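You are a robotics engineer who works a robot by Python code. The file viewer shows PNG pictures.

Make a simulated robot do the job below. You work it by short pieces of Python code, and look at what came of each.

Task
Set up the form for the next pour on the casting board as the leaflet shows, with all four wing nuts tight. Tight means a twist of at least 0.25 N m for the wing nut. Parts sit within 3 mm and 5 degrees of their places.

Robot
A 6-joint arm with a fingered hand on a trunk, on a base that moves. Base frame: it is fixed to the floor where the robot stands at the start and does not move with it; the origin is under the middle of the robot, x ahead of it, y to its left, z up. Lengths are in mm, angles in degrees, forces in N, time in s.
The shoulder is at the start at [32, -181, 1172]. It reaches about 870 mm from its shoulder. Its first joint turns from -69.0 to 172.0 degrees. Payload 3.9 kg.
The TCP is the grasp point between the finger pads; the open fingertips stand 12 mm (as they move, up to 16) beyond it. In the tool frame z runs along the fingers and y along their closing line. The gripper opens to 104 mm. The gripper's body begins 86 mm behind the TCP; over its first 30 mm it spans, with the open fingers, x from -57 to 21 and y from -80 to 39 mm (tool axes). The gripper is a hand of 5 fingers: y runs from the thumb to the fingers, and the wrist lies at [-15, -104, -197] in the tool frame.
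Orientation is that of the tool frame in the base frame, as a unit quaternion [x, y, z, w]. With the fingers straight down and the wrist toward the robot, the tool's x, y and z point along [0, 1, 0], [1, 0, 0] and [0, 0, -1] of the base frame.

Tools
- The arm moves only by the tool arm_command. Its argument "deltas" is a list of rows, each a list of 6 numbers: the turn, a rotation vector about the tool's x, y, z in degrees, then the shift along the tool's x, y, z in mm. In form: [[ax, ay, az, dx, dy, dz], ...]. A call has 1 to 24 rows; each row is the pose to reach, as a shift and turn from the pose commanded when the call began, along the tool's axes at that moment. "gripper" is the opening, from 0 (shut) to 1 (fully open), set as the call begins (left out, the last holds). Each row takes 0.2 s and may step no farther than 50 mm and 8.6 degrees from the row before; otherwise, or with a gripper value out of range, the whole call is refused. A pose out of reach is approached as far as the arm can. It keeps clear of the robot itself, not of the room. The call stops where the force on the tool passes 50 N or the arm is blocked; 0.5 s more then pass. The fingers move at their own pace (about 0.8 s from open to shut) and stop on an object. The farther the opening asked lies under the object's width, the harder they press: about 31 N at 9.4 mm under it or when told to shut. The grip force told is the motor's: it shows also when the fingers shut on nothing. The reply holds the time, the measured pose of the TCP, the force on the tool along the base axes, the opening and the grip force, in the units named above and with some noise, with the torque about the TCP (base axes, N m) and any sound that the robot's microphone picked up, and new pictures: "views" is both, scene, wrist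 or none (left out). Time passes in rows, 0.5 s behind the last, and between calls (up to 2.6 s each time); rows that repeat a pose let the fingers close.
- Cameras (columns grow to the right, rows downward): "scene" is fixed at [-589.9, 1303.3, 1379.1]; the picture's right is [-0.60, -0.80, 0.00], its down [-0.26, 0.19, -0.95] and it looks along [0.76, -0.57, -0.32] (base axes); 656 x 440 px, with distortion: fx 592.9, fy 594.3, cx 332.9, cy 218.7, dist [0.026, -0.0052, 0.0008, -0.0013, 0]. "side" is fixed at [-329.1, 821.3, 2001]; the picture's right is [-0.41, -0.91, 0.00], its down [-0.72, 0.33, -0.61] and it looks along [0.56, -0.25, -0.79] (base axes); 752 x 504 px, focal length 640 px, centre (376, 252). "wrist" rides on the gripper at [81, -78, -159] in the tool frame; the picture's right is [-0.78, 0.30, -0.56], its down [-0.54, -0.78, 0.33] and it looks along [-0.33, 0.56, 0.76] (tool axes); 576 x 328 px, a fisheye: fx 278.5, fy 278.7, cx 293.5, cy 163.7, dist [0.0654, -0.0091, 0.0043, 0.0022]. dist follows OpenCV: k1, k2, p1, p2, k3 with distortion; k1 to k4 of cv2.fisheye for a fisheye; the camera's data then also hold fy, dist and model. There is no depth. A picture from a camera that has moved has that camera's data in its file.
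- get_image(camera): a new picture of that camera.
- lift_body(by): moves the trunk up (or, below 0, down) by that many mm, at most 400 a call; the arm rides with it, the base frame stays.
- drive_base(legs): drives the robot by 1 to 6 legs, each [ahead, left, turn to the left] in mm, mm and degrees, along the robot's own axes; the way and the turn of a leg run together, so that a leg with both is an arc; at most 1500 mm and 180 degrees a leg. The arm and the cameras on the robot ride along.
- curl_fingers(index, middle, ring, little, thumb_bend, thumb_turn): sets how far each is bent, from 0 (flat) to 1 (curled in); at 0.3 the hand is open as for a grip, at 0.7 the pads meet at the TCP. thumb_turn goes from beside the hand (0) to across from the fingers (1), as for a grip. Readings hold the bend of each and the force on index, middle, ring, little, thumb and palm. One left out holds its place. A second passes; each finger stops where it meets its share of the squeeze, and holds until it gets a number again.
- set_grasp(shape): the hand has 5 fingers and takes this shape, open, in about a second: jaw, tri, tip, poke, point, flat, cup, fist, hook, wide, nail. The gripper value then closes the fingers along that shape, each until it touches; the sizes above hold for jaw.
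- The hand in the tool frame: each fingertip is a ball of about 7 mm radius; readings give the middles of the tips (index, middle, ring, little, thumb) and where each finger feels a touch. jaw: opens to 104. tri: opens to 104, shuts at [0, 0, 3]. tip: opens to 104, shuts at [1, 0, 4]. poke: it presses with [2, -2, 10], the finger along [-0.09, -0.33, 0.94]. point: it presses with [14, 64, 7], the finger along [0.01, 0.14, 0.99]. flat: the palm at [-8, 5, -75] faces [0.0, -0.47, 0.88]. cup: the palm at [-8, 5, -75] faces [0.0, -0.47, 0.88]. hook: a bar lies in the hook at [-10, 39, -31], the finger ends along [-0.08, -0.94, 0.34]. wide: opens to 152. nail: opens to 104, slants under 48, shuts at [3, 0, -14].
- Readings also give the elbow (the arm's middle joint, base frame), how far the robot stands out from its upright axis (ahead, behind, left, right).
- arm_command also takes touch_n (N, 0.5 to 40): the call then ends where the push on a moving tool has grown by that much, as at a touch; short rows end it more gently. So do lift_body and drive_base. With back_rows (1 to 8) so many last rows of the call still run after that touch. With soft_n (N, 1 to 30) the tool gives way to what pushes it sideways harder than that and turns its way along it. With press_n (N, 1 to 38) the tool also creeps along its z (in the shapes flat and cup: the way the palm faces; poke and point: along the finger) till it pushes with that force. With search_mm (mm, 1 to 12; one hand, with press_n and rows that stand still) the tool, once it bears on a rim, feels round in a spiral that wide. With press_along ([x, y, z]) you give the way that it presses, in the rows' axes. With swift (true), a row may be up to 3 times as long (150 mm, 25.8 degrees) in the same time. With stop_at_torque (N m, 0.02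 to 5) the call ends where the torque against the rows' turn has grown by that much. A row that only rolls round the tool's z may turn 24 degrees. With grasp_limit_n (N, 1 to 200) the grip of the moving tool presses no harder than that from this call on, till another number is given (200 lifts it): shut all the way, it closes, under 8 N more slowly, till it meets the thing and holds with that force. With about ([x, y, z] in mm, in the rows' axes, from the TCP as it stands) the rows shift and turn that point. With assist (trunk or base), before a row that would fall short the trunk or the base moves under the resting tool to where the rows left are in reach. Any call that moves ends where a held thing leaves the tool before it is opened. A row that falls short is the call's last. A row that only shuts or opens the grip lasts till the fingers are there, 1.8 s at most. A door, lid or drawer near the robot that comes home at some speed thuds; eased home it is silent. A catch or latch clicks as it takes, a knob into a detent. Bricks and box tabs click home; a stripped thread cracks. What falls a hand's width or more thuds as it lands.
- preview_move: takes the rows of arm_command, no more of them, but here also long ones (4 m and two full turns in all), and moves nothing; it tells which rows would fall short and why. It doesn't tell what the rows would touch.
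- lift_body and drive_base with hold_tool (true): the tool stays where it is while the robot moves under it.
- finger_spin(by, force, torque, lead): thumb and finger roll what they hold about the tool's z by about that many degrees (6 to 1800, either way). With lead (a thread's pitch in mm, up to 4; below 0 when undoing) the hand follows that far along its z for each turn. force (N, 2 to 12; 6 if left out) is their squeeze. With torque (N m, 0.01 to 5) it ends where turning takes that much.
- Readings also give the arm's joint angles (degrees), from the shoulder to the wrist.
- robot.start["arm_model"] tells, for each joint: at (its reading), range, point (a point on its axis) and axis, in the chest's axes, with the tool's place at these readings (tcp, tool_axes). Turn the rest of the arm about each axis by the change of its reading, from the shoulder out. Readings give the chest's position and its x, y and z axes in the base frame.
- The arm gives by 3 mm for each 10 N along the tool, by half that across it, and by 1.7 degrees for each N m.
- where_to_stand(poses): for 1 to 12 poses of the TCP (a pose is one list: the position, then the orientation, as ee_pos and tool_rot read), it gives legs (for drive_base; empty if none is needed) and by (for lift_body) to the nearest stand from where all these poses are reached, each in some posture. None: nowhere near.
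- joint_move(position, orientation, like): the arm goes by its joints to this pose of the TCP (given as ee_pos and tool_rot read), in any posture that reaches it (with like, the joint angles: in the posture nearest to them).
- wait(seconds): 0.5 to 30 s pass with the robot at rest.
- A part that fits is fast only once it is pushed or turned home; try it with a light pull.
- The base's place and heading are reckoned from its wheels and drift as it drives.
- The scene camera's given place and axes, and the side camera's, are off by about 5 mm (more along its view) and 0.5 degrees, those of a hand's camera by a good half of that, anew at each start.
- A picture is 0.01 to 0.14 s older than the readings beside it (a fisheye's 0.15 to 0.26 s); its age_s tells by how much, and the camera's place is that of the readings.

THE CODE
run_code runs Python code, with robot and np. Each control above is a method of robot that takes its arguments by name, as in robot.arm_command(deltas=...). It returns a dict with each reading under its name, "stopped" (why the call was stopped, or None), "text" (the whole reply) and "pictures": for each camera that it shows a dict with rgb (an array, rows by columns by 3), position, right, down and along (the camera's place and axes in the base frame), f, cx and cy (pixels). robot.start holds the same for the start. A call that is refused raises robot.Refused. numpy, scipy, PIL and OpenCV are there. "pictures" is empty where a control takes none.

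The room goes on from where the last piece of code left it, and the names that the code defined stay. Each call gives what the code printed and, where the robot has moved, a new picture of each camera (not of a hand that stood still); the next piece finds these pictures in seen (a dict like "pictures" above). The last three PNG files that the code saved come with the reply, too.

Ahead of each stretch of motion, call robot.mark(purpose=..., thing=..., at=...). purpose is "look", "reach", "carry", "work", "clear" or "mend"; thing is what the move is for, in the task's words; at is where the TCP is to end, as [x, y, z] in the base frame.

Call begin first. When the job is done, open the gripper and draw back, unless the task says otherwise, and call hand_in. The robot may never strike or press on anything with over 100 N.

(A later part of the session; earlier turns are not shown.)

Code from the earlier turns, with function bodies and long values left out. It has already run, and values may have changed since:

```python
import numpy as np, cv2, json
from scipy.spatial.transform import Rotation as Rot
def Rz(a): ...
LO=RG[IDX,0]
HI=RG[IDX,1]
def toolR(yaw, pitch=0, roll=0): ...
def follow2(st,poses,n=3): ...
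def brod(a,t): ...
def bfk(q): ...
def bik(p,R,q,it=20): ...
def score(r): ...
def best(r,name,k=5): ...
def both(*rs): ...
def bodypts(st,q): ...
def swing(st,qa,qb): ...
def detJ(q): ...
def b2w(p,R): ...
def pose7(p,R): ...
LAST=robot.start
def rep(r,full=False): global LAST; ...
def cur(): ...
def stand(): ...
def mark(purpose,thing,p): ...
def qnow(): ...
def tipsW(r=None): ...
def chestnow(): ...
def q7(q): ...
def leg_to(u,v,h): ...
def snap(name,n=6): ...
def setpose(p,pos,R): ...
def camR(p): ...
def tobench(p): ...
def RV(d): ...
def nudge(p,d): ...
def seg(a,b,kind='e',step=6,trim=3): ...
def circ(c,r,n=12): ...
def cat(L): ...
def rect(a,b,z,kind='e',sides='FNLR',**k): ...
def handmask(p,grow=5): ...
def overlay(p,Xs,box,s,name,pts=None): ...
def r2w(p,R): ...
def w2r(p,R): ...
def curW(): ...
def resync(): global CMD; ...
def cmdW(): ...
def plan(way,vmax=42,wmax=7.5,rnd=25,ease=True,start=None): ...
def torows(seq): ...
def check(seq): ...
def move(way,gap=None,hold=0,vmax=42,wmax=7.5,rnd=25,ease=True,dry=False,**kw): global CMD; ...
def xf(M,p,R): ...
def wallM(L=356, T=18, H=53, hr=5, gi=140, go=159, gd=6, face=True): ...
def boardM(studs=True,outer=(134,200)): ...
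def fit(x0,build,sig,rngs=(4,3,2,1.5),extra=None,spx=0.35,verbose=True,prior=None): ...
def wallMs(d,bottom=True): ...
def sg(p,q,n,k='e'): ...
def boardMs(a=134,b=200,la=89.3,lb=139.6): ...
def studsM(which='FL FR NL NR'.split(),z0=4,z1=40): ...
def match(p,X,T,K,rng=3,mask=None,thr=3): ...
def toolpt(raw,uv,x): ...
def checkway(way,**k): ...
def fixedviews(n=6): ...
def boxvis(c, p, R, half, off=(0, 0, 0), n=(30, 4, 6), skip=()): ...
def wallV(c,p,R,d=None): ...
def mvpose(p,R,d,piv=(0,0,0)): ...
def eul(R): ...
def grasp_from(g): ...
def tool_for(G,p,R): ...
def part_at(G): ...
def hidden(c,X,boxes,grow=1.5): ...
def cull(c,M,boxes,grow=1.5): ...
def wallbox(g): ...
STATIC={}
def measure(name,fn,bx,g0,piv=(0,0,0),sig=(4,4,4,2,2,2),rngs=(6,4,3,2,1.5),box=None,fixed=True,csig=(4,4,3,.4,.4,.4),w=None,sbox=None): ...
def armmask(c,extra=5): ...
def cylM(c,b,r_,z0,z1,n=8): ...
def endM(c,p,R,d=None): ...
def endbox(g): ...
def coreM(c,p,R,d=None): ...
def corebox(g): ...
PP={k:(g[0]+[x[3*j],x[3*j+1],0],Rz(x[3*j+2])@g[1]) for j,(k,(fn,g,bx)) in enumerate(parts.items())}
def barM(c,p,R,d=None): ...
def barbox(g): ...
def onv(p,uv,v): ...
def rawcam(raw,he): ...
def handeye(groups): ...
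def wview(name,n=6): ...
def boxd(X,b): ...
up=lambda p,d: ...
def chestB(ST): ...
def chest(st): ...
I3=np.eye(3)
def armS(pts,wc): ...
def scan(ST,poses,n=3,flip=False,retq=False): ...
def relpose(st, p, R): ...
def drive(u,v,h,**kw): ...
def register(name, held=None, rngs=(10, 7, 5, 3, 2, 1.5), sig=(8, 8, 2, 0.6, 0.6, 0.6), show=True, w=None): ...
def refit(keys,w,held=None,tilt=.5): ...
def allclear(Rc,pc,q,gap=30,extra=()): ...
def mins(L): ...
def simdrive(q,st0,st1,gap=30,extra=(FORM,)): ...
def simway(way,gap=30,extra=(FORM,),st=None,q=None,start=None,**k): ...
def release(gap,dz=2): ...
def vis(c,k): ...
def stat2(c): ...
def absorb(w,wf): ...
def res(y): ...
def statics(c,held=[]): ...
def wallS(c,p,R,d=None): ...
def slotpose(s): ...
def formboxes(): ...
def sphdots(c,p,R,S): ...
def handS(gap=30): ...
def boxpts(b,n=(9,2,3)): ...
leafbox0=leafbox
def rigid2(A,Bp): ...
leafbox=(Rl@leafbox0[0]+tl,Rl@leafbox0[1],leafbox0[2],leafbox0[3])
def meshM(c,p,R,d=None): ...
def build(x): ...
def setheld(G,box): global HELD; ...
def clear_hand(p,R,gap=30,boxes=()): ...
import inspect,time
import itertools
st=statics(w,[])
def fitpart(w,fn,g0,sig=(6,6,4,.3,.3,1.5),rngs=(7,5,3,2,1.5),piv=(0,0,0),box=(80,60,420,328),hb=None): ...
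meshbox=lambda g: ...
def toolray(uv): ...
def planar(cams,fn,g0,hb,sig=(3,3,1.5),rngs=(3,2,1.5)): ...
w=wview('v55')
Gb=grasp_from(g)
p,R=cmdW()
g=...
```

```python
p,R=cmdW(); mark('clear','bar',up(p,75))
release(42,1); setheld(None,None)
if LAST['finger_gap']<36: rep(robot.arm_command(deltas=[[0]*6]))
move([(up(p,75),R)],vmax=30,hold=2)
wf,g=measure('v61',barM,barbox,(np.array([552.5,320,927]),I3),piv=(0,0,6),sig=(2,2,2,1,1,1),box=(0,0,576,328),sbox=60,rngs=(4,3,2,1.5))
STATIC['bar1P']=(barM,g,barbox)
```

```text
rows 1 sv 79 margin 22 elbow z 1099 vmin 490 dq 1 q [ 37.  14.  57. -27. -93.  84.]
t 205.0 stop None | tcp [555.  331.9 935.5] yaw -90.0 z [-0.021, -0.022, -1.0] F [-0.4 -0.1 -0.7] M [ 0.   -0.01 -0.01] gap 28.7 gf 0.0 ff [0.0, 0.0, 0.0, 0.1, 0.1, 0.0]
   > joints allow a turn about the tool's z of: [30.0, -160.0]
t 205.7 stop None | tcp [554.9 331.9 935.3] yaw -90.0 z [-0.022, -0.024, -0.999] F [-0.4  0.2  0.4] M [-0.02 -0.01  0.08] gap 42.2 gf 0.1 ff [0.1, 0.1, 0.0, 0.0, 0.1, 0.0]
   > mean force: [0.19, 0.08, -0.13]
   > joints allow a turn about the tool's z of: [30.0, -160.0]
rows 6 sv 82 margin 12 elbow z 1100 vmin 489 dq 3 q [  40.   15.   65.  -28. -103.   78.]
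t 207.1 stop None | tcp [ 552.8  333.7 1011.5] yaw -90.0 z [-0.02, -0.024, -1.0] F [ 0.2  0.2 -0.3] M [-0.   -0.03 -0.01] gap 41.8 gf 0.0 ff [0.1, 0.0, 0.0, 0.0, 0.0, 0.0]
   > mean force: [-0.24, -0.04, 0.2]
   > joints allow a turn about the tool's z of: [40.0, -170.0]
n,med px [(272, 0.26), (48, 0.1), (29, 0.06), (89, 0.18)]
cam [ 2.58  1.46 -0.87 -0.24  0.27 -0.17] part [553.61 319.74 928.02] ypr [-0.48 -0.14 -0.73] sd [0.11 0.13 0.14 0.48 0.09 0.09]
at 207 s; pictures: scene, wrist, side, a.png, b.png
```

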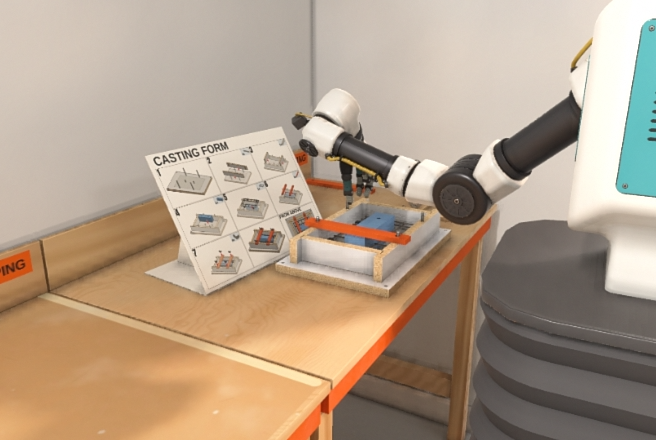

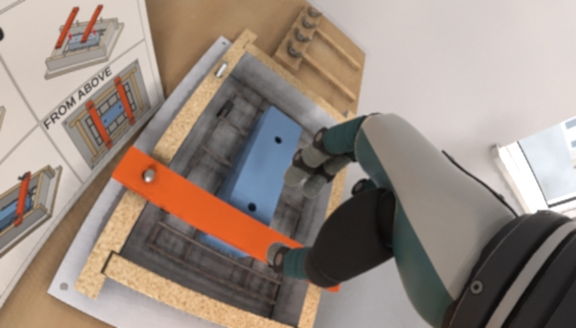

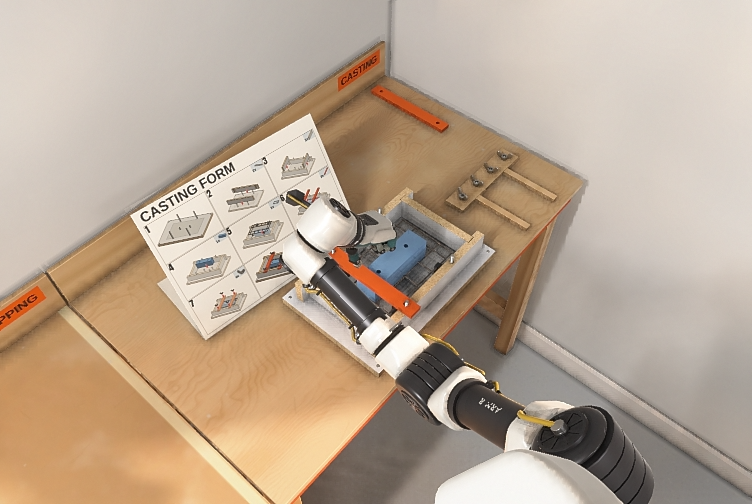

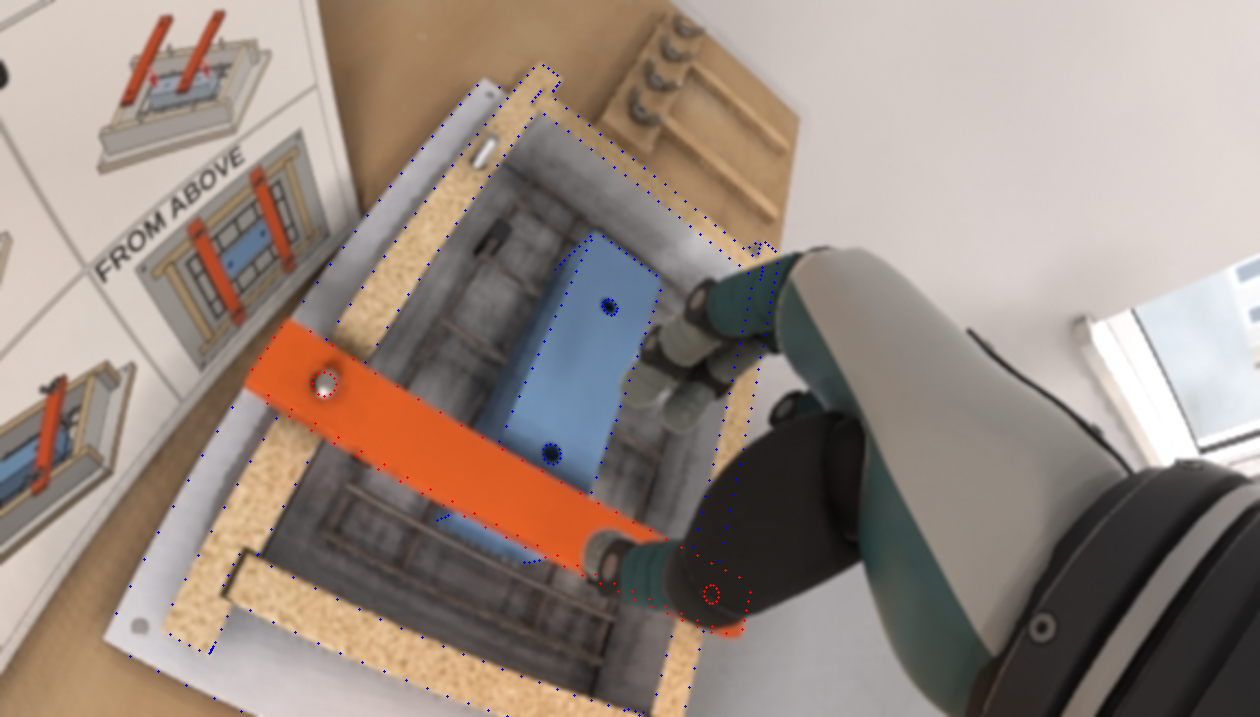

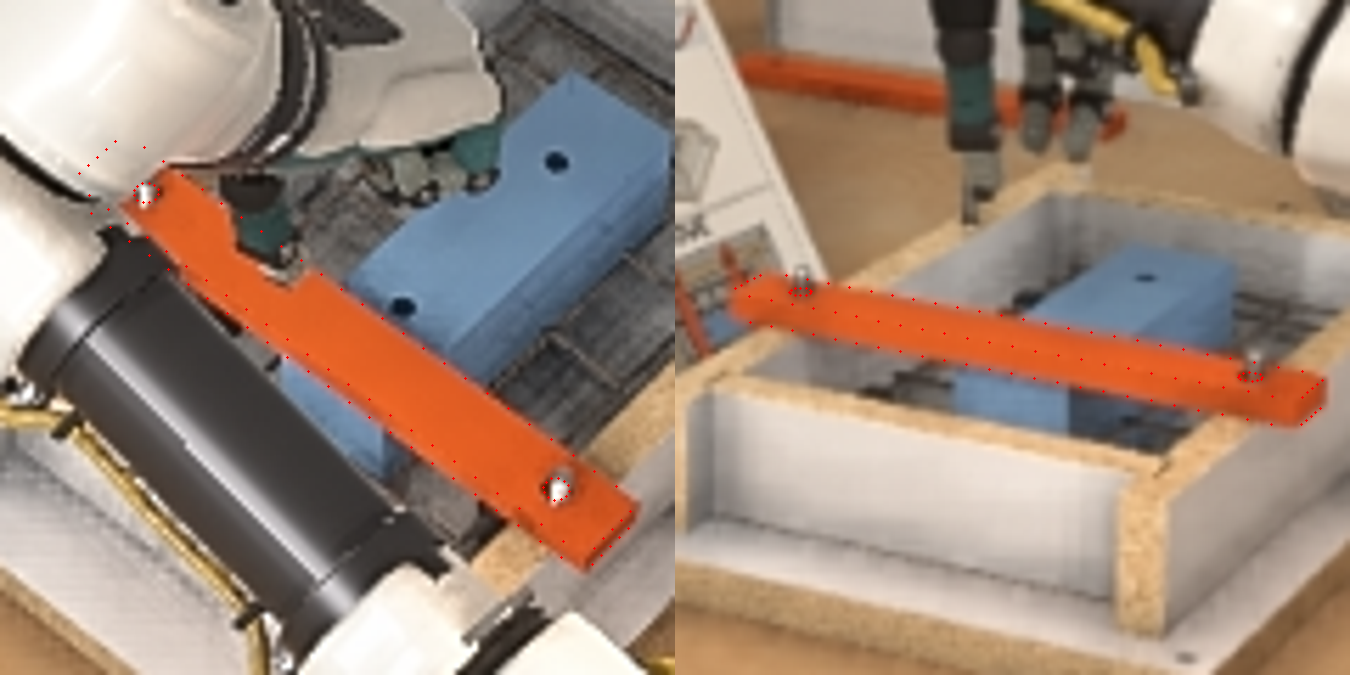

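```python
GR=np.array(list(itertools.product((50,75,100,125),np.arange(25,301,25),np.arange(-10,51,5),(0,-60,-120,-180,-240))),float)
b2=PP['bar2']
for off in (0,-40,-60):
  for pt_ in (0,6):
    pg=b2[0]+[off,0,10.5]; Rg=toolR(-90.6,pt_); pp=np.array([552+off,170,935.])
    r1=scan(GR,[(pg+[-20,0,70],Rg),(pg,Rg)]); r2=scan(GR,[(up(pp,50),Rg),(pp,Rg)])
    best(r1,'off %d pitch %d pick'%(off,pt_),3); best(both(r1,r2),'   both',2)
```

```text
off 0 pitch 0 pick 56
    [ 100.   25.   50. -240.] sv32 mg19 cl56
    [ 125.   75.   45. -240.] sv31 mg18 cl59
    [ 125.  150.   40. -240.] sv31 mg21 cl127
   both 0
off 0 pitch 6 pick 158
    [ 125.  125.   25. -240.] sv43 mg9 cl31
    [ 125.   50.   35. -120.] sv43 mg8 cl84
    [ 125.  100.   30. -180.] sv44 mg8 cl53
   both 0
off -40 pitch 0 pick 212
    [ 125.  175.   25. -180.] sv40 mg8 cl59
    [125. 100.  40. -60.] sv39 mg8 cl107
    [ 125.  125.   20. -180.] sv40 mg8 cl67
   both 0
off -40 pitch 6 pick 396
    [ 125.  125.   25. -120.] sv52 mg11 cl69
    [125. 100.  35. -60.] sv50 mg11 cl95
    [ 125.  175.   20. -180.] sv50 mg11 cl51
   both 0
off -60 pitch 0 pick 298
    [125.  50.  45.   0.] sv44 mg9 cl63
    [125. 100.  30. -60.] sv44 mg9 cl102
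    [ 125.  200.   20. -180.] sv43 mg9 cl49
   both 0
off -60 pitch 6 pick 540
    [ 125.  150.   20. -120.] sv57 mg12 cl66
    [125. 125.  30. -60.] sv55 mg12 cl90
    [125.  75.  25. -60.] sv55 mg12 cl91
   both 0
at 207 s; pictures: none, as the robot has not moved
```

```python
print(leafbox0,leafbox)
def leafgrip(box,a,b,phi,tilt=0):
    # a: along the width (left +), b: up the slope, from the plate's centre; phi: tool z in the plate, 0=left, 90=up-slope, -90=down-slope
    c,R,h,_=box; X,N,Z=R.T; p=c+a*X+b*Z; z=np.cos(np.radians(phi))*X+np.sin(np.radians(phi))*Z; y=-N; x=np.cross(y,z)
    return p,np.stack([x,y,z],1)@Rot.from_euler('x',tilt,degrees=True).as_matrix()
GR=np.array(list(itertools.product((-50,0,50,100,125),np.arange(25,701,50),np.arange(-20,61,10),(0,-100,-200))),float)
t0=time.time()
for nm,a,b,phi,tilt in [('right',-196,60,0,0),('right',-196,60,20,0),('right',-196,60,-30,0),('right',-196,60,0,20),('right',-196,60,0,-20),('corner',-196,135,-45,0),('corner',-196,135,-45,20),('corner',-196,135,-45,-20),('top',0,135,-90,25),('top',0,135,-90,-25),('top',-100,135,-60,25),('top',-100,135,-60,-25)]:
    A=leafgrip(leafbox,a,b,phi,tilt); Bp=leafgrip(leafbox0,a,b,phi,tilt); Bp=(Bp[0]+[0,15,0],Bp[1])
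    r=scan(GR,[(A[0]-40*A[1][:,2],A[1]),A,Bp],n=3); 
    wr=Bp[0]+Bp[1]@[-15,-104,-197.]
    best(r,'%s b%d phi%d tilt%d wrist end %s'%(nm,b,phi,tilt,wr.round(0)),2)
print(time.time()-t0)
```

```text
(array([841.4 ,  82.29, 988.78]), array([[-0.03, -0.87,  0.49],
       [ 1.  , -0.02,  0.02],
       [-0.  ,  0.49,  0.87]]), (np.float64(211.4616065410015), 2, np.float64(150.58110921435463)), (0, 0, 0)) (array([788.84, 394.9 , 988.78]), array([[ 0.13, -0.86,  0.49],
       [ 0.99,  0.11, -0.06],
       [-0.  ,  0.49,  0.87]]), (np.float64(211.4616065410015), 2, np.float64(150.58110921435463)), (0, 0, 0))
right b60 phi0 tilt0 wrist end [ 784. -297. 1081.] 7
    [ 125.   75.   20. -100.] sv37 mg25 cl18
    [ 100.   25.   20. -100.] sv29 mg19 cl17
right b60 phi20 tilt0 wrist end [ 750. -281. 1023.] 1
    [ 100.   25.   20. -100.] sv41 mg15 cl9
    [ 100.  125.   30. -100.] sv27 mg31 cl8
right b60 phi-30 tilt0 wrist end [ 833. -276. 1168.] 8
    [ 125.   25.   30. -100.] sv41 mg28 cl34
    [ 100.   25.   30. -200.] sv29 mg18 cl22
right b60 phi0 tilt20 wrist end [ 848. -319. 1044.] 0
right b60 phi0 tilt-20 wrist end [ 729. -251. 1111.] 25
    [125.  75.  20.   0.] sv50 mg13 cl42
    [100.  25.  20.   0.] sv49 mg10 cl43
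corner b135 phi-45 tilt0 wrist end [ 890. -246. 1271.] 0
    [ 125.   25.   50. -100.] sv14 mg18 cl28
    [125.  25.  50.   0.] sv12 mg30 cl33
corner b135 phi-45 tilt20 wrist end [ 963. -261. 1249.] 0
corner b135 phi-45 tilt-20 wrist end [ 820. -215. 1272.] 36
    [ 125.   25.   30. -100.] sv58 mg15 cl52
    [125.  25.  30.   0.] sv57 mg23 cl71
top b135 phi-90 tilt25 wrist end [1009.   88. 1305.] 0
top b135 phi-90 tilt-25 wrist end [ 821.   83. 1311.] 75
    [125. 275.  30.   0.] sv62 mg22 cl140
    [125. 225.  40.   0.] sv61 mg23 cl136
top b135 phi-60 tilt25 wrist end [ 996. -122. 1273.] 0
top b135 phi-60 tilt-25 wrist end [ 812.  -83. 1289.] 106
    [125.  75.  30.   0.] sv71 mg16 cl137
    [125.  25.  40.   0.] sv71 mg23 cl120
1.870096206665039
at 207 s; pictures: none, as the robot has not moved
```

```python
GR=np.array(list(itertools.product((85,105,125),np.arange(25,201,25),np.arange(15,56,5),(0,-30,-60,-90,-120))),float)
A=leafgrip(leafbox,-100,135,-60,-25); Bp=leafgrip(leafbox0,-100,135,-60,-25); Bp=(Bp[0]+[0,10,0],Bp[1])
rL=scan(GR,[(A[0]-40*A[1][:,2],A[1]),A,Bp],n=3)
for off,pt_ in ((-50,5),(-60,4),(-60,7)):
    pg=b2[0]+[off,0,10.5]; Rg=toolR(-90.6,pt_); pp=np.array([552-off,170,935.]); Rp=toolR(90,pt_)
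    r1=scan(GR,[(pg+[-20,0,70],Rg),(pg,Rg)]); r2=scan(GR,[(up(pp,50),Rp),(pp,Rp)])
    best(r2,'place +90',3); best(both(r1,r2),'off %d pitch %d pick+place'%(off,pt_),4); best(both(r1,r2,rL),'   with leaflet',4)
print(LO,HI)
```

```text
place +90 505
    [85. 25. 40.  0.] sv88 mg17 cl87
    [85. 50. 40.  0.] sv83 mg19 cl92
    [ 85. 100.  35.   0.] sv82 mg17 cl84
off -50 pitch 5 pick+place 196
    [125.  75.  40. -30.] sv52 mg10 cl80
    [125.  25.  45.   0.] sv51 mg10 cl52
    [125. 150.  30. -90.] sv50 mg11 cl57
    [125. 125.  35. -60.] sv50 mg11 cl87
   with leaflet 192
    [125.  75.  40. -30.] sv52 mg10 cl80
    [125.  25.  45.   0.] sv51 mg10 cl52
    [125. 150.  30. -90.] sv50 mg11 cl57
    [125. 125.  35. -60.] sv50 mg11 cl72
place +90 530
    [85. 25. 40.  0.] sv89 mg18 cl88
    [85. 50. 40.  0.] sv84 mg19 cl92
    [105.  25.  40.   0.] sv85 mg17 cl85
off -60 pitch 4 pick+place 215
    [125. 100.  35. -30.] sv50 mg12 cl74
    [125.  50.  40.   0.] sv50 mg11 cl81
    [125.  75.  35. -30.] sv53 mg10 cl63
    [125. 175.  30. -90.] sv49 mg12 cl78
   with leaflet 213
    [125. 100.  35. -30.] sv50 mg12 cl74
    [125.  50.  40.   0.] sv50 mg11 cl81
    [125.  75.  35. -30.] sv53 mg10 cl63
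    [125. 175.  30. -90.] sv49 mg12 cl59
place +90 534
    [85. 50. 40.  0.] sv86 mg18 cl93
    [85. 25. 40.  0.] sv91 mg17 cl90
    [105.  50.  40.   0.] sv82 mg18 cl92
off -60 pitch 7 pick+place 257
    [125. 100.  35. -30.] sv56 mg13 cl75
    [125.  50.  40.   0.] sv56 mg12 cl71
    [125.  75.  40.   0.] sv54 mg14 cl75
    [125. 150.  30. -60.] sv54 mg11 cl63
   with leaflet 253
    [125. 100.  35. -30.] sv56 mg13 cl75
    [125.  50.  40.   0.] sv56 mg12 cl71
    [125.  75.  40.   0.] sv54 mg14 cl75
    [125. 150.  30. -60.] sv54 mg11 cl63
[ -66.  -23.    2. -164. -115. -172.] [170. 147. 144. 164. 115. 172.]
at 207 s; pictures: none, as the robot has not moved
```

```python
q=qnow(); s0=tuple(stand())+(0,); stC=(120,65,40,0)
print(s0,simdrive(q,s0,stC,42))
for mid in [(40,200,25,0),(60,100,35,0),(90,150,30,0)]: print(mid,simdrive(q,s0,mid,42),simdrive(q,mid,stC,42))
print(relpose(stC,np.array([814,35,1011.]),toolR(-55))[0])
```

```text
(np.float64(-4.548799009647841), np.float64(749.0432620533809), np.float64(5.200000000000003), 0) ({'leaf': 37, 'room': 296, 'table': 152, 'form': 57, 'armroom': 178, 'arm': 76}, 'umax 120 vmin 65')
(40, 200, 25, 0) ({'leaf': 101, 'room': 258, 'table': 152, 'form': 57, 'armroom': 284, 'arm': 101}, 'umax 40 vmin 200') ({'leaf': 41, 'room': 258, 'table': 153, 'form': 84, 'armroom': 178, 'arm': 76}, 'umax 120 vmin 65')
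(60, 100, 35, 0) ({'leaf': 75, 'room': 273, 'table': 152, 'form': 57, 'armroom': 202, 'arm': 98}, 'umax 60 vmin 100') ({'leaf': 41, 'room': 273, 'table': 153, 'form': 97, 'armroom': 178, 'arm': 76}, 'umax 120 vmin 65')
(90, 150, 30, 0) ({'leaf': 63, 'room': 265, 'table': 152, 'form': 57, 'armroom': 243, 'arm': 90}, 'umax 90 vmin 150') ({'leaf': 41, 'room': 265, 'table': 153, 'form': 117, 'armroom': 178, 'arm': 76}, 'umax 120 vmin 65')
[ 566.95  326.44 1010.63]
at 207 s; pictures: none, as the robot has not moved
```

```python
pc_,Rc_=relpose(stC,np.array([755,-25,1005.]),toolR(-66,3)); print(pc_)
o,q=simway([(pc_,Rc_)],42); o2=simdrive(q,s0,stC,42); print(o,q,o2)
assert o2[0]['leaf']>70 and o['sv']>40 and o['mg']>4 and o2[0]['form']>35
pg=b2[0]+[-60,0,10.5]
mark('reach','bar',pg)
move([(pc_,Rc_)],gap=48)
drive(*stC[:3])
print(curW()[0],leg_to(*stC[:3]))
time.sleep(.3); w=wview('v62'); st=statics(w,[]); overlay(w,[(st[0],(0,0,255))],(0,0,576,328),2.2,'a.png')
```

```text
[ 484.27  310.85 1004.58]
{'leaf': 194, 'room': 590, 'table': 137, 'form': 42, 'armroom': 726, 'arm': 126, 'sv': 91, 'mg': 2, 'err': 0} [  27.15   19.42   85.24  -21.71 -112.99   87.51] ({'leaf': 91, 'room': 251, 'table': 141, 'form': 46, 'armroom': 178, 'arm': 72}, 'umax 120 vmin 65')
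Traceback (most recent call last):
  File "code140", line 3, in <module>
    assert o2[0]['leaf']>70 and o['sv']>40 and o['mg']>4 and o2[0]['form']>35
           ^^^^^^^^^^^^^^^^^^^^^^^^^^^^^^^^^^^^^^^^^^^^^^^^^^^^^^^^^^^^^^^^^^
AssertionError
at 207 s; pictures: none, as the robot has not moved
```

```python
for e,yw,pt_ in [((755,-25,1000),-55,-3),((755,-25,995),-50,0),((755,-40,995),-55,0),((755,-60,995),-60,0),((760,-80,995),-62,0),((770,-100,995),-66,0)]:
    pc_,Rc_=relpose(stC,np.array(e,float),toolR(yw,pt_))
    o,q=simway([(pc_,Rc_)],42); o2=simdrive(q,s0,stC,42); print(e,yw,pc_.round(0),o['sv'],o['mg'],q.round(0),o2[0])
```

```text
(755, -25, 1000) -55 [ 484.  311. 1000.] 91 4 [  27.   20.   85.  -21. -111.   76.] {'leaf': 79, 'room': 250, 'table': 137, 'form': 42, 'armroom': 178, 'arm': 72}
(755, -25, 995) -50 [484. 311. 995.] 91 8 [  23.   21.   90.  -18. -107.   75.] {'leaf': 90, 'room': 248, 'table': 132, 'form': 37, 'armroom': 178, 'arm': 65}
(755, -40, 995) -55 [476. 299. 995.] 89 6 [  23.   23.   89.  -17. -109.   79.] {'leaf': 97, 'room': 234, 'table': 132, 'form': 37, 'armroom': 178, 'arm': 67}
(755, -60, 995) -60 [464. 282. 995.] 85 4 [  22.   25.   88.  -15. -111.   83.] {'leaf': 109, 'room': 215, 'table': 132, 'form': 37, 'armroom': 172, 'arm': 71}
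(760, -80, 995) -62 [457. 263. 995.] 81 4 [  22.   28.   88.  -12. -111.   85.] {'leaf': 120, 'room': 196, 'table': 132, 'form': 37, 'armroom': 156, 'arm': 75}
(770, -100, 995) -66 [454. 241. 995.] 78 4 [  23.   31.   85.  -10. -111.   88.] {'leaf': 130, 'room': 177, 'table': 132, 'form': 37, 'armroom': 147, 'arm': 82}
at 207 s; pictures: none, as the robot has not moved
```

```python
pc_,Rc_=relpose(stC,np.array([757,-35,1000.]),toolR(-52,0))
o,q=simway([(pc_,Rc_)],48); o2=simdrive(q,s0,stC,48); print(o,q,o2)
assert o2[0]['leaf']>70 and o['sv']>40 and o['mg']>4 and o2[0]['form']>35
pg=b2[0]+[-60,0,10.5]
mark('reach','bar',pg)
move([(pc_,Rc_)],gap=48)
drive(*stC[:3])
print(curW()[0],leg_to(*stC[:3]))
time.sleep(.3); w=wview('v62'); st=statics(w,[]); overlay(w,[(st[0],(0,0,255))],(0,0,576,328),2.2,'a.png')
```

```text
{'leaf': 192, 'room': 575, 'table': 133, 'form': 38, 'armroom': 707, 'arm': 126, 'sv': 89, 'mg': 7, 'err': 0} [  23.12   22.6    89.79  -16.79 -108.25   76.03] ({'leaf': 96, 'room': 237, 'table': 137, 'form': 42, 'armroom': 178, 'arm': 69}, 'umax 120 vmin 65')
rows 3 sv 89 margin 7 elbow z 1067 vmin 453 dq 12 q [  23.   23.   90.  -17. -108.   76.]
t 208.3 stop None | tcp [480.7 316.8 998.3] yaw -85.5 z [-0.002, 0.002, -1.0] F [0.6 0.1 0.7] M [-0.    0.01 -0.04] gap 47.4 gf 0.1 ff [0.0, 0.1, 0.0, 0.0, 0.1, 0.0]
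   > joints allow a turn about the tool's z of: [10.0, -180.0]
t 213.9 stop None | tcp [760.8 -24.2 998. ] yaw -51.1 z [-0.0, 0.002, -1.0] F [-0.  -0.3  0.2] M [0. 0. 0.] gap 47.4 gf 0.1 ff [0.0, 0.0, 0.1, 0.0, 0.0, 0.1]
stand [112.65  55.53  39.5 ]
[ 751.45  -45.06 1000.51] [11.703869041954384, 2.5815936628186353, 0.4999999999999929]
at 214 s; pictures: scene, wrist, side, a.png
```

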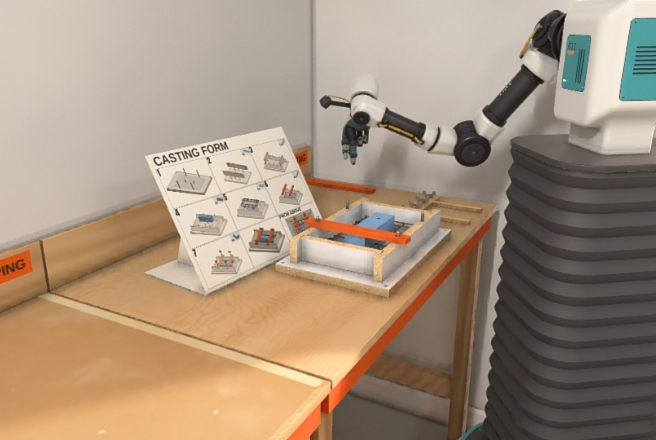

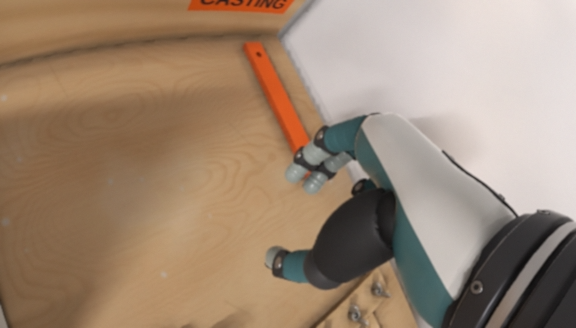

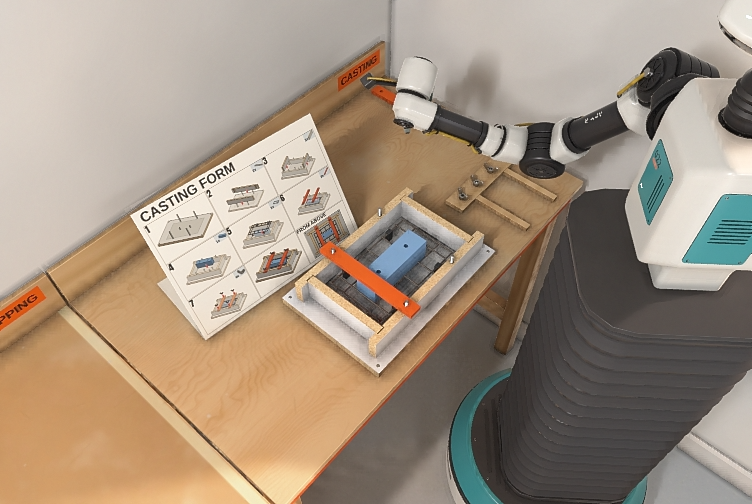

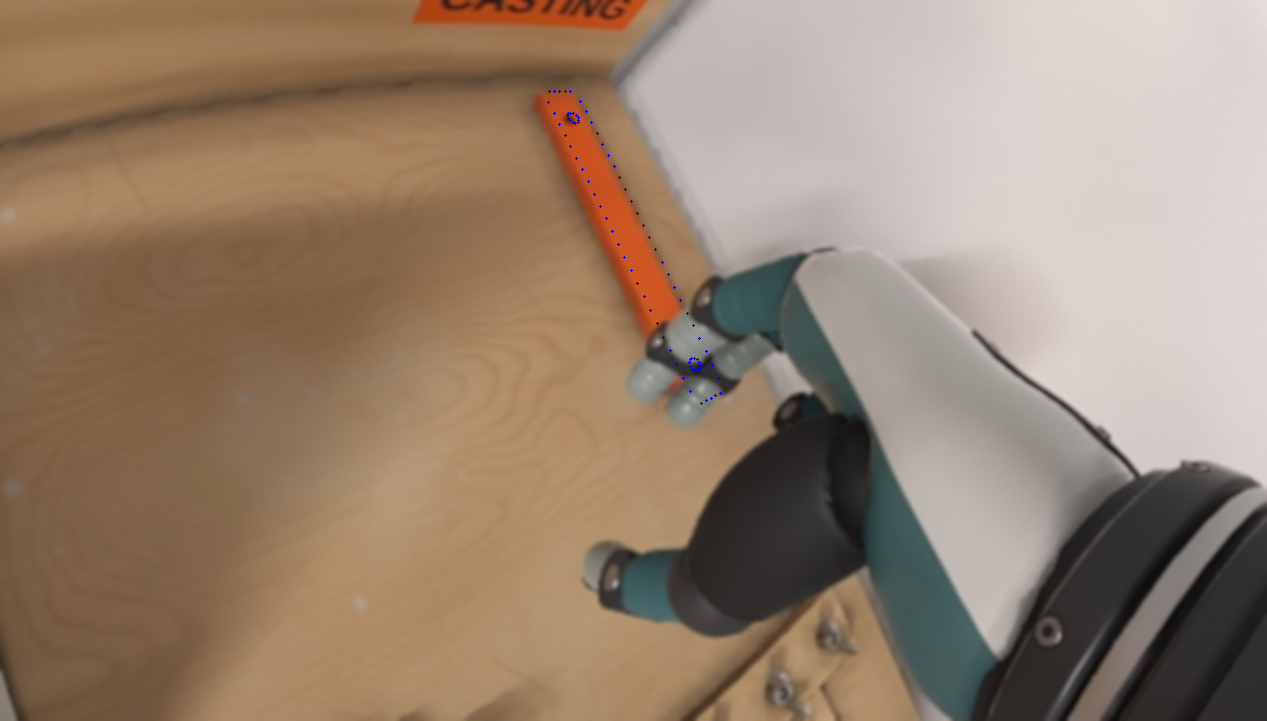

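```python
wf=register('v62',w=w,sig=(15,15,1.5,.2,.2,.6),rngs=(10,7,5,3,2,1.5))
Rg=toolR(-90.6,6); way=[(np.array([805,-190,945.]),toolR(-84,5)),(up(pg,32),Rg)]
o,q=simway(way+[(pg,Rg)],48); print(o,q)
assert o['sv']>35 and o['room']>25
move(way,hold=3)
w=wview('v63'); g=fitpart(w,barM,b2,sig=(6,6,3,.3,.3,1.5),box=(0,0,420,328),piv=(-60,0,6))
pT,RT=curW(); T=np.array(LAST['fingertips'])@RT.T+pT; print('tips in bar frame\n',(T-g[0])@g[1]); print(pT-cmdW()[0])
```

```text
n,med px [(53, 0.07)]
reg: tcp shift [ 1.9 -5.5 -0.4] rot [0.04 0.05 0.04] OFF [ -0.68 -21.39   1.82] [-0.04 -0.04 -1.41]
{'leaf': 120, 'room': 54, 'table': -3, 'form': 120, 'armroom': 114, 'arm': 115, 'sv': 41, 'mg': 7, 'err': 0} [ 33.78  31.73  36.63 -10.91 -82.13 112.18]
rows 10 sv 52 margin 7 elbow z 1070 vmin -133 dq 12 q [ 31.  34.  46.  -8. -89. 110.]
t 216.0 stop None | tcp [ 830.9 -194.   894.1] yaw -89.2 z [0.096, 0.002, -0.995] F [-0.6  0.2  0.7] M [ 0.03 -0.05  0.01] gap 47.4 gf 0.0 ff [0.0, 0.1, 0.0, 0.0, 0.0, 0.0]
   > mean force: [0.13, -0.2, -0.12]
   > joints allow a turn about the tool's z of: [20.0, -110.0]
n,med px [(72, 0.2)]
part [ 877.57 -223.21  854.05] [-0.58 -0.09 -0.48] sd [0.37 0.31 0.72 0.27 0.24 0.11]
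tips in bar frame
 [[ -48.87  -30.37   38.98]
 [ -67.19  -30.84   37.21]
 [ -89.2     6.49   96.38]
 [-100.63    7.36  100.42]
 [ -58.11   32.13   39.91]]
[-0.66 -2.   -1.09]
at 216 s; pictures: scene, wrist, side, a.png
```

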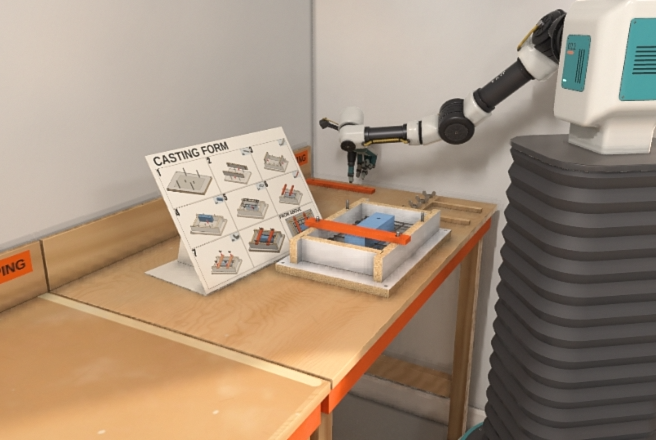

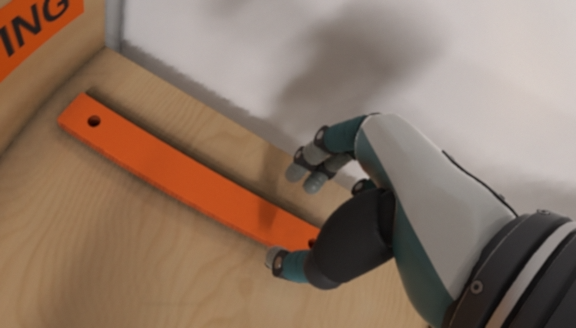

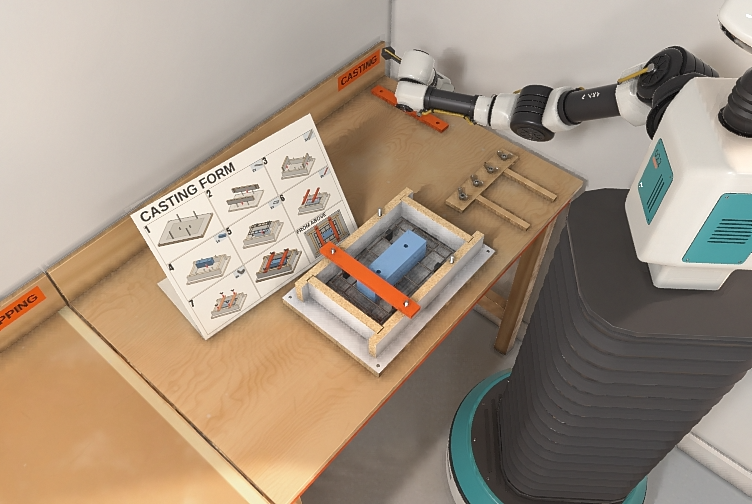

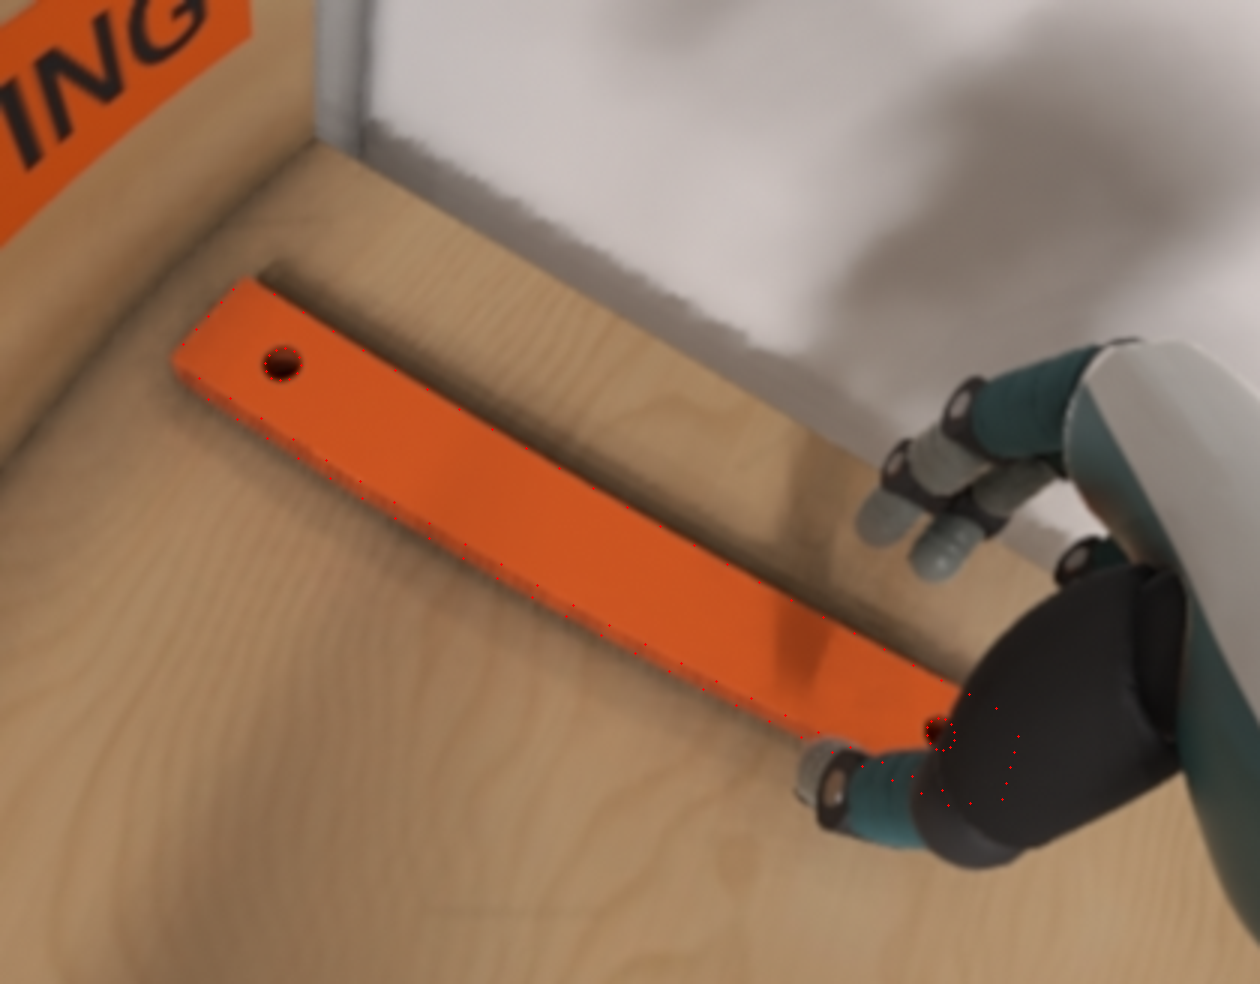

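```python
p,R=cmdW(); d=g[1]@[2,-.6,0]; R2=toolR(-90.6,4)
print(simway([(p+d+[0,0,-33],R2)],48))
move([(p+d+[0,0,-25],R2)],vmax=14)
move([(p+d+[0,0,-36],R2)],vmax=2,ease=False,touch_n=2)
print(curW()[0])
r=rep(robot.arm_command(deltas=[[0]*6]*4,gripper=0,grasp_limit_n=30)); print(r['fingertips'])
STATIC.pop('bar2',None)
w=wview('v64'); g=fitpart(w,barM,g,sig=(3,3,2,2,2,2),box=(0,0,420,328),piv=(-60,0,6))
pT,RT=curW(); print([None if t is None else ((RT@np.array(t)+pT-g[0])@g[1]).round(1) for t in LAST.get('touch',[])])
```

```text
({'leaf': 237, 'room': 54, 'table': -3, 'form': 202, 'armroom': 137, 'arm': 123, 'sv': 32, 'mg': 27, 'err': 0}, array([ 38.04,  31.24,  30.22, -12.49, -80.73, 110.68]))
rows 3 sv 36 margin 27 elbow z 1117 vmin -110 dq 6 q [ 37.  32.  34. -12. -83. 110.]
t 217.2 stop None | tcp [ 832.4 -194.4  869.9] yaw -89.1 z [0.071, -0.001, -0.997] F [ 0.6 -0.7 -0.3] M [ 0.02  0.   -0.01] gap 47.4 gf 0.0 ff [0.0, 0.1, 0.0, 0.1, 0.0, 0.0]
   > joints allow a turn about the tool's z of: [10.0, -150.0]
rows 6 sv 30 margin 27 elbow z 1128 vmin -92 dq 3 q [ 38.  31.  29. -13. -80. 111.]
t 219.0 stop stopped in row 6: the force on the tool changed by as much as was asked; the commanded pose now lies on the row's line, as far along as the tool got | tcp [ 833.9 -195.6  862.2] yaw -89.1 z [0.065, -0.002, -0.998] F [-0.   0.1  0. ] M [-0.04  0.02 -0.01] gap 48.0 gf 0.1 ff [0.0, 0.4, 0.1, 0.0, 0.0, 0.0]
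   > touch: [-, [-12.3, 30.0, 12.5], -, -, -]
   > joints allow a turn about the tool's z of: [0.0, -150.0]
   > stopped in row 6: the force on the tool changed by as much as was asked; the commanded pose now lies on the row's line, as far along as the tool got
[ 822.29 -223.76  864.51]
t 221.8 stop None | tcp [ 833.9 -194.8  862.6] yaw -89.2 z [0.065, 0.0, -0.998] F [ 0.9  1.1 -0.4] M [-0.01 -0.06  0.03] gap 21.1 gf 29.6 ff [15.9, 12.0, 0.0, 0.1, 27.7, 0.1]
   > mean force: [0.17, 0.04, 0.4]
   > touch: [[6.5, 13.9, 4.5], [-10.2, 13.8, 2.6], -, -, [-1.3, -16.6, 2.8]]
   > joints allow a turn about the tool's z of: [0.0, -150.0]
[[6.3, 18.0, 4.1], [-10.2, 18.5, 2.5], [-25.0, -5.0, -65.1], [-37.5, -5.8, -70.3], [-1.1, -19.6, 2.5]]
n,med px [(64, 0.1)]
part [ 877.33 -222.85  854.25] [-0.37 -0.53 -0.64] sd [0.38 0.37 0.83 0.39 0.36 0.16]
[array([-48.2, -14.5,   6.9]), array([-65. , -14.3,   7.9]), None, None, array([-55.9,  16. ,   8.5])]
at 222 s; pictures: scene, wrist, side, a.png
```

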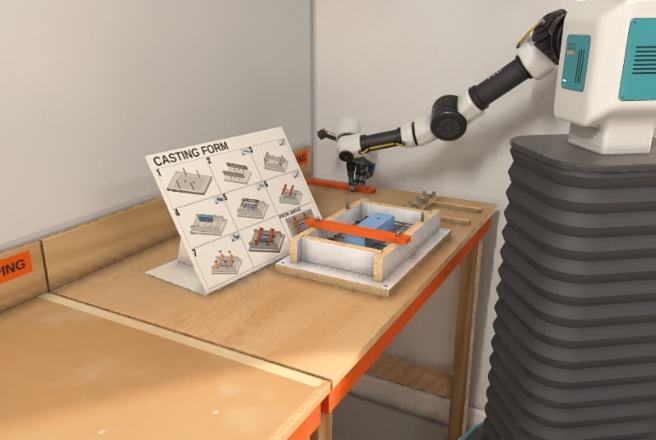

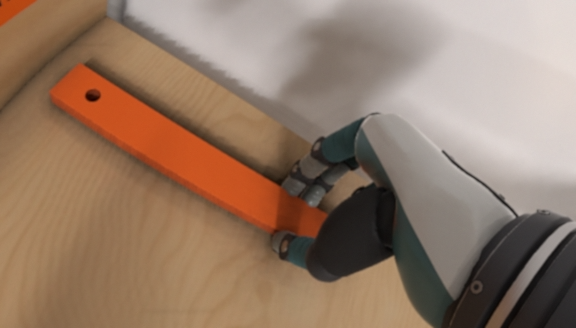

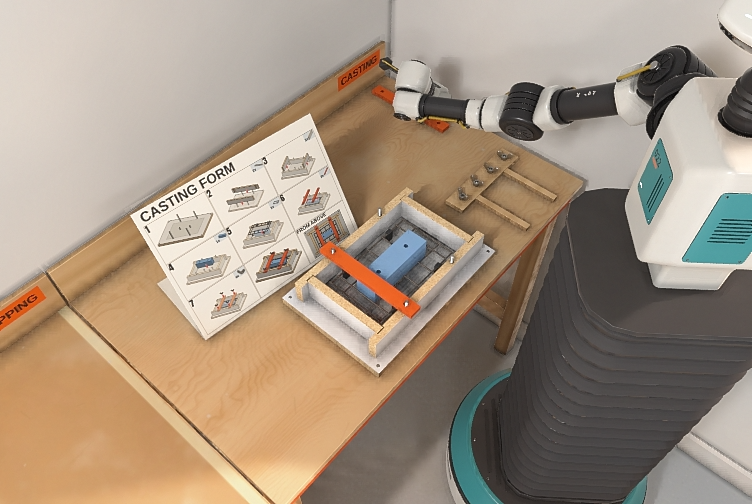

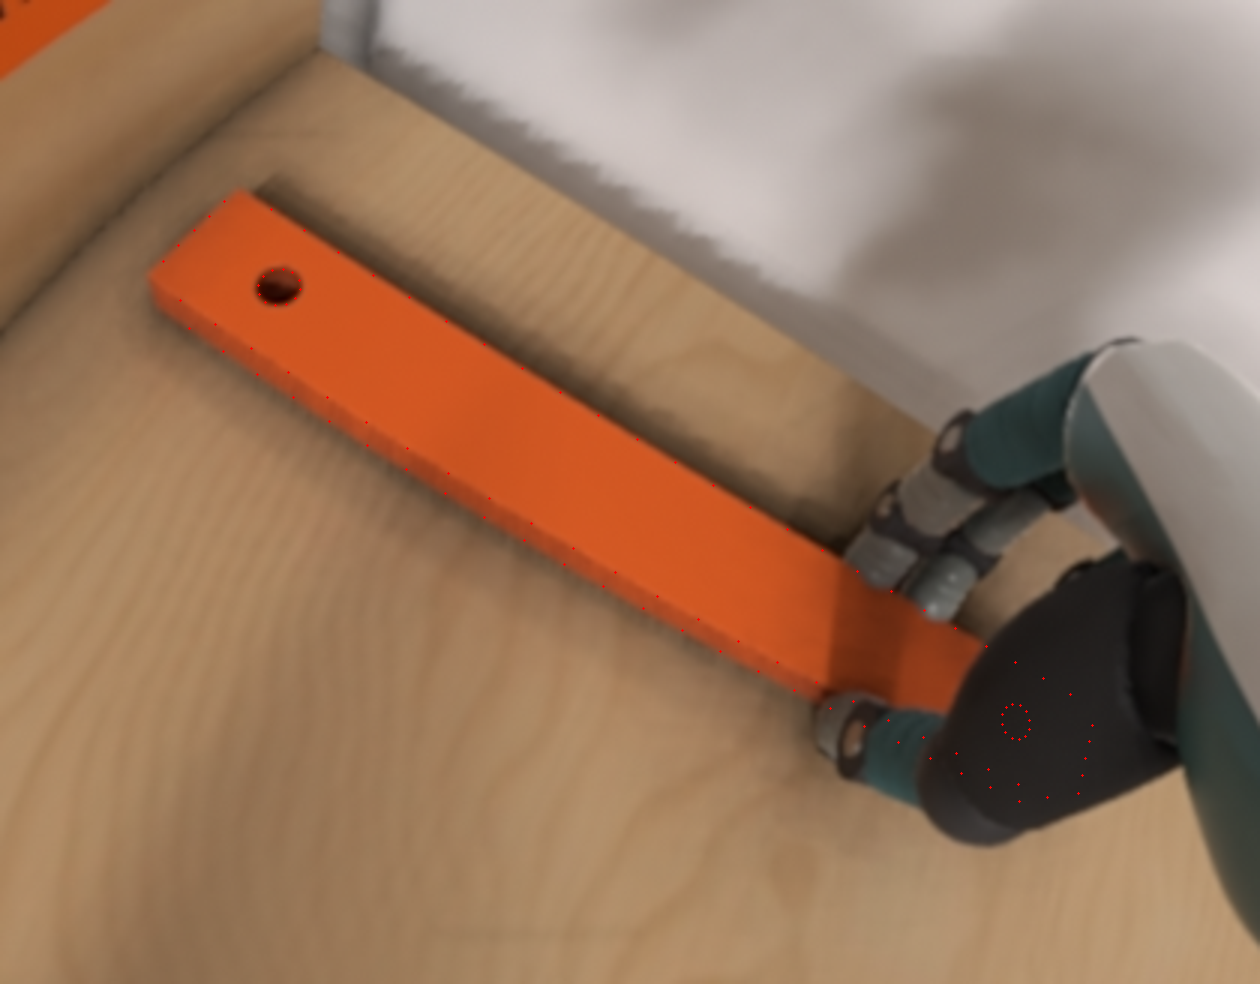

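```python
Gb=grasp_from(g); setheld(Gb,barbox); p,R=cmdW()
mark('carry','bar',(608,170,937))
move([(p+[-6,0,25],R)],vmax=10,hold=3)
w=wview('v65'); g=fitpart(w,barM,part_at(Gb),sig=(3,3,2,4,4,3),box=(0,0,420,328),piv=(-60,0,6),rngs=(10,7,5,3,2,1.5))
pT,RT=curW(); print([None if t is None else ((RT@np.array(t)+pT-g[0])@g[1]).round(1) for t in LAST.get('touch',[])])
Gb=grasp_from(g); setheld(Gb,barbox); p,R=cmdW()
def bt(p,yaw): 
    t,R=tool_for(Gb,(0,0,0),Rz(yaw)); return np.array(p,float),R
way=[bt((780,-200,965),12),bt((680,-130,995),75),bt((625,0,1000),140),bt((610,130,995),175),tool_for(Gb,(552.5,170,965),Rz(180))]
FB=formboxes()+[('bar1',barbox(STATIC['bar1P'][1]))]
print(simway(way,25,extra=FB,rnd=35)); move(way,dry=True,rnd=35,wmax=7)
```

```text
rows 7 sv 34 margin 26 elbow z 1119 vmin -110 dq 5 q [ 33.  33.  43.  -9. -89. 109.]
t 223.8 stop None | tcp [ 826.9 -194.5  887.7] yaw -89.1 z [0.065, 0.0, -0.998] F [ 0.2  0.5 -1. ] M [-0.01  0.04 -0.01] gap 20.7 gf 30.0 ff [15.4, 12.2, 0.0, 0.0, 27.6, 0.0]
   > mean force: [0.16, 0.23, -0.31]
   > touch: [[7.1, 13.8, 3.6], [-9.8, 14.4, 2.8], -, -, [-1.2, -16.6, 3.3]]
   > joints allow a turn about the tool's z of: [10.0, -160.0]
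n,med px [(55, 0.06)]
part [ 869.79 -222.6   875.52] [-0.77  3.26 -2.92] sd [0.41 0.39 0.87 0.6  0.4  0.17]
[array([-47.7, -14.8,   7.9]), array([-64.6, -15.5,   6.6]), None, None, array([-56.1,  15.5,   8.7])]
({'leaf': 73, 'room': 59, 'table': 29, 'far': 32, 'near': 110, 'eR': 37, 'eL': 214, 'coreP': 53, 'sFL': 141, 'sFR': 16, 'sNL': 217, 'sNR': 150, 'bar1': 134, 'H:leaf': 66, 'H:room': 98, 'H:far': 28, 'H:near': 42, 'H:eR': 29, 'H:eL': 214, 'H:coreP': 37, 'H:sFL': 170, 'H:sFR': 24, 'H:sNL': 142, 'H:sNR': 21, 'H:bar1': 134, 'armroom': -87, 'arm': 135, 'sv': 0, 'mg': 0, 'err': -163}, array([-62.02, 147.  , 108.01,  82.61,  24.24,  28.47]))
IK FAIL at [ 731. -133.  981.] e=7.3 q=[-26.  75. 115.  30. -78. 115.]
would fall short: row 8, 9, 10, 11, 12, 13, 14, 15, 16, 17, 18, 19, 20, 21, 22, 23, 24 (row 8: the arm can't take that pose from this posture; short by 6.0 mm and 3.0 degrees; another posture of the arm reaches the last pose; with assist the robot looks for a place from which the rows are in reach)
fingertips at the last pose, as now bent (base frame): [[516.0, 363.0, 991.0], [533.0, 364.0, 990.0], [559.0, 346.0, 1058.0], [570.0, 347.0, 1060.0], [527.0, 325.0, 993.0]]
at 224 s; pictures: scene, wrist, side, a.png
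```

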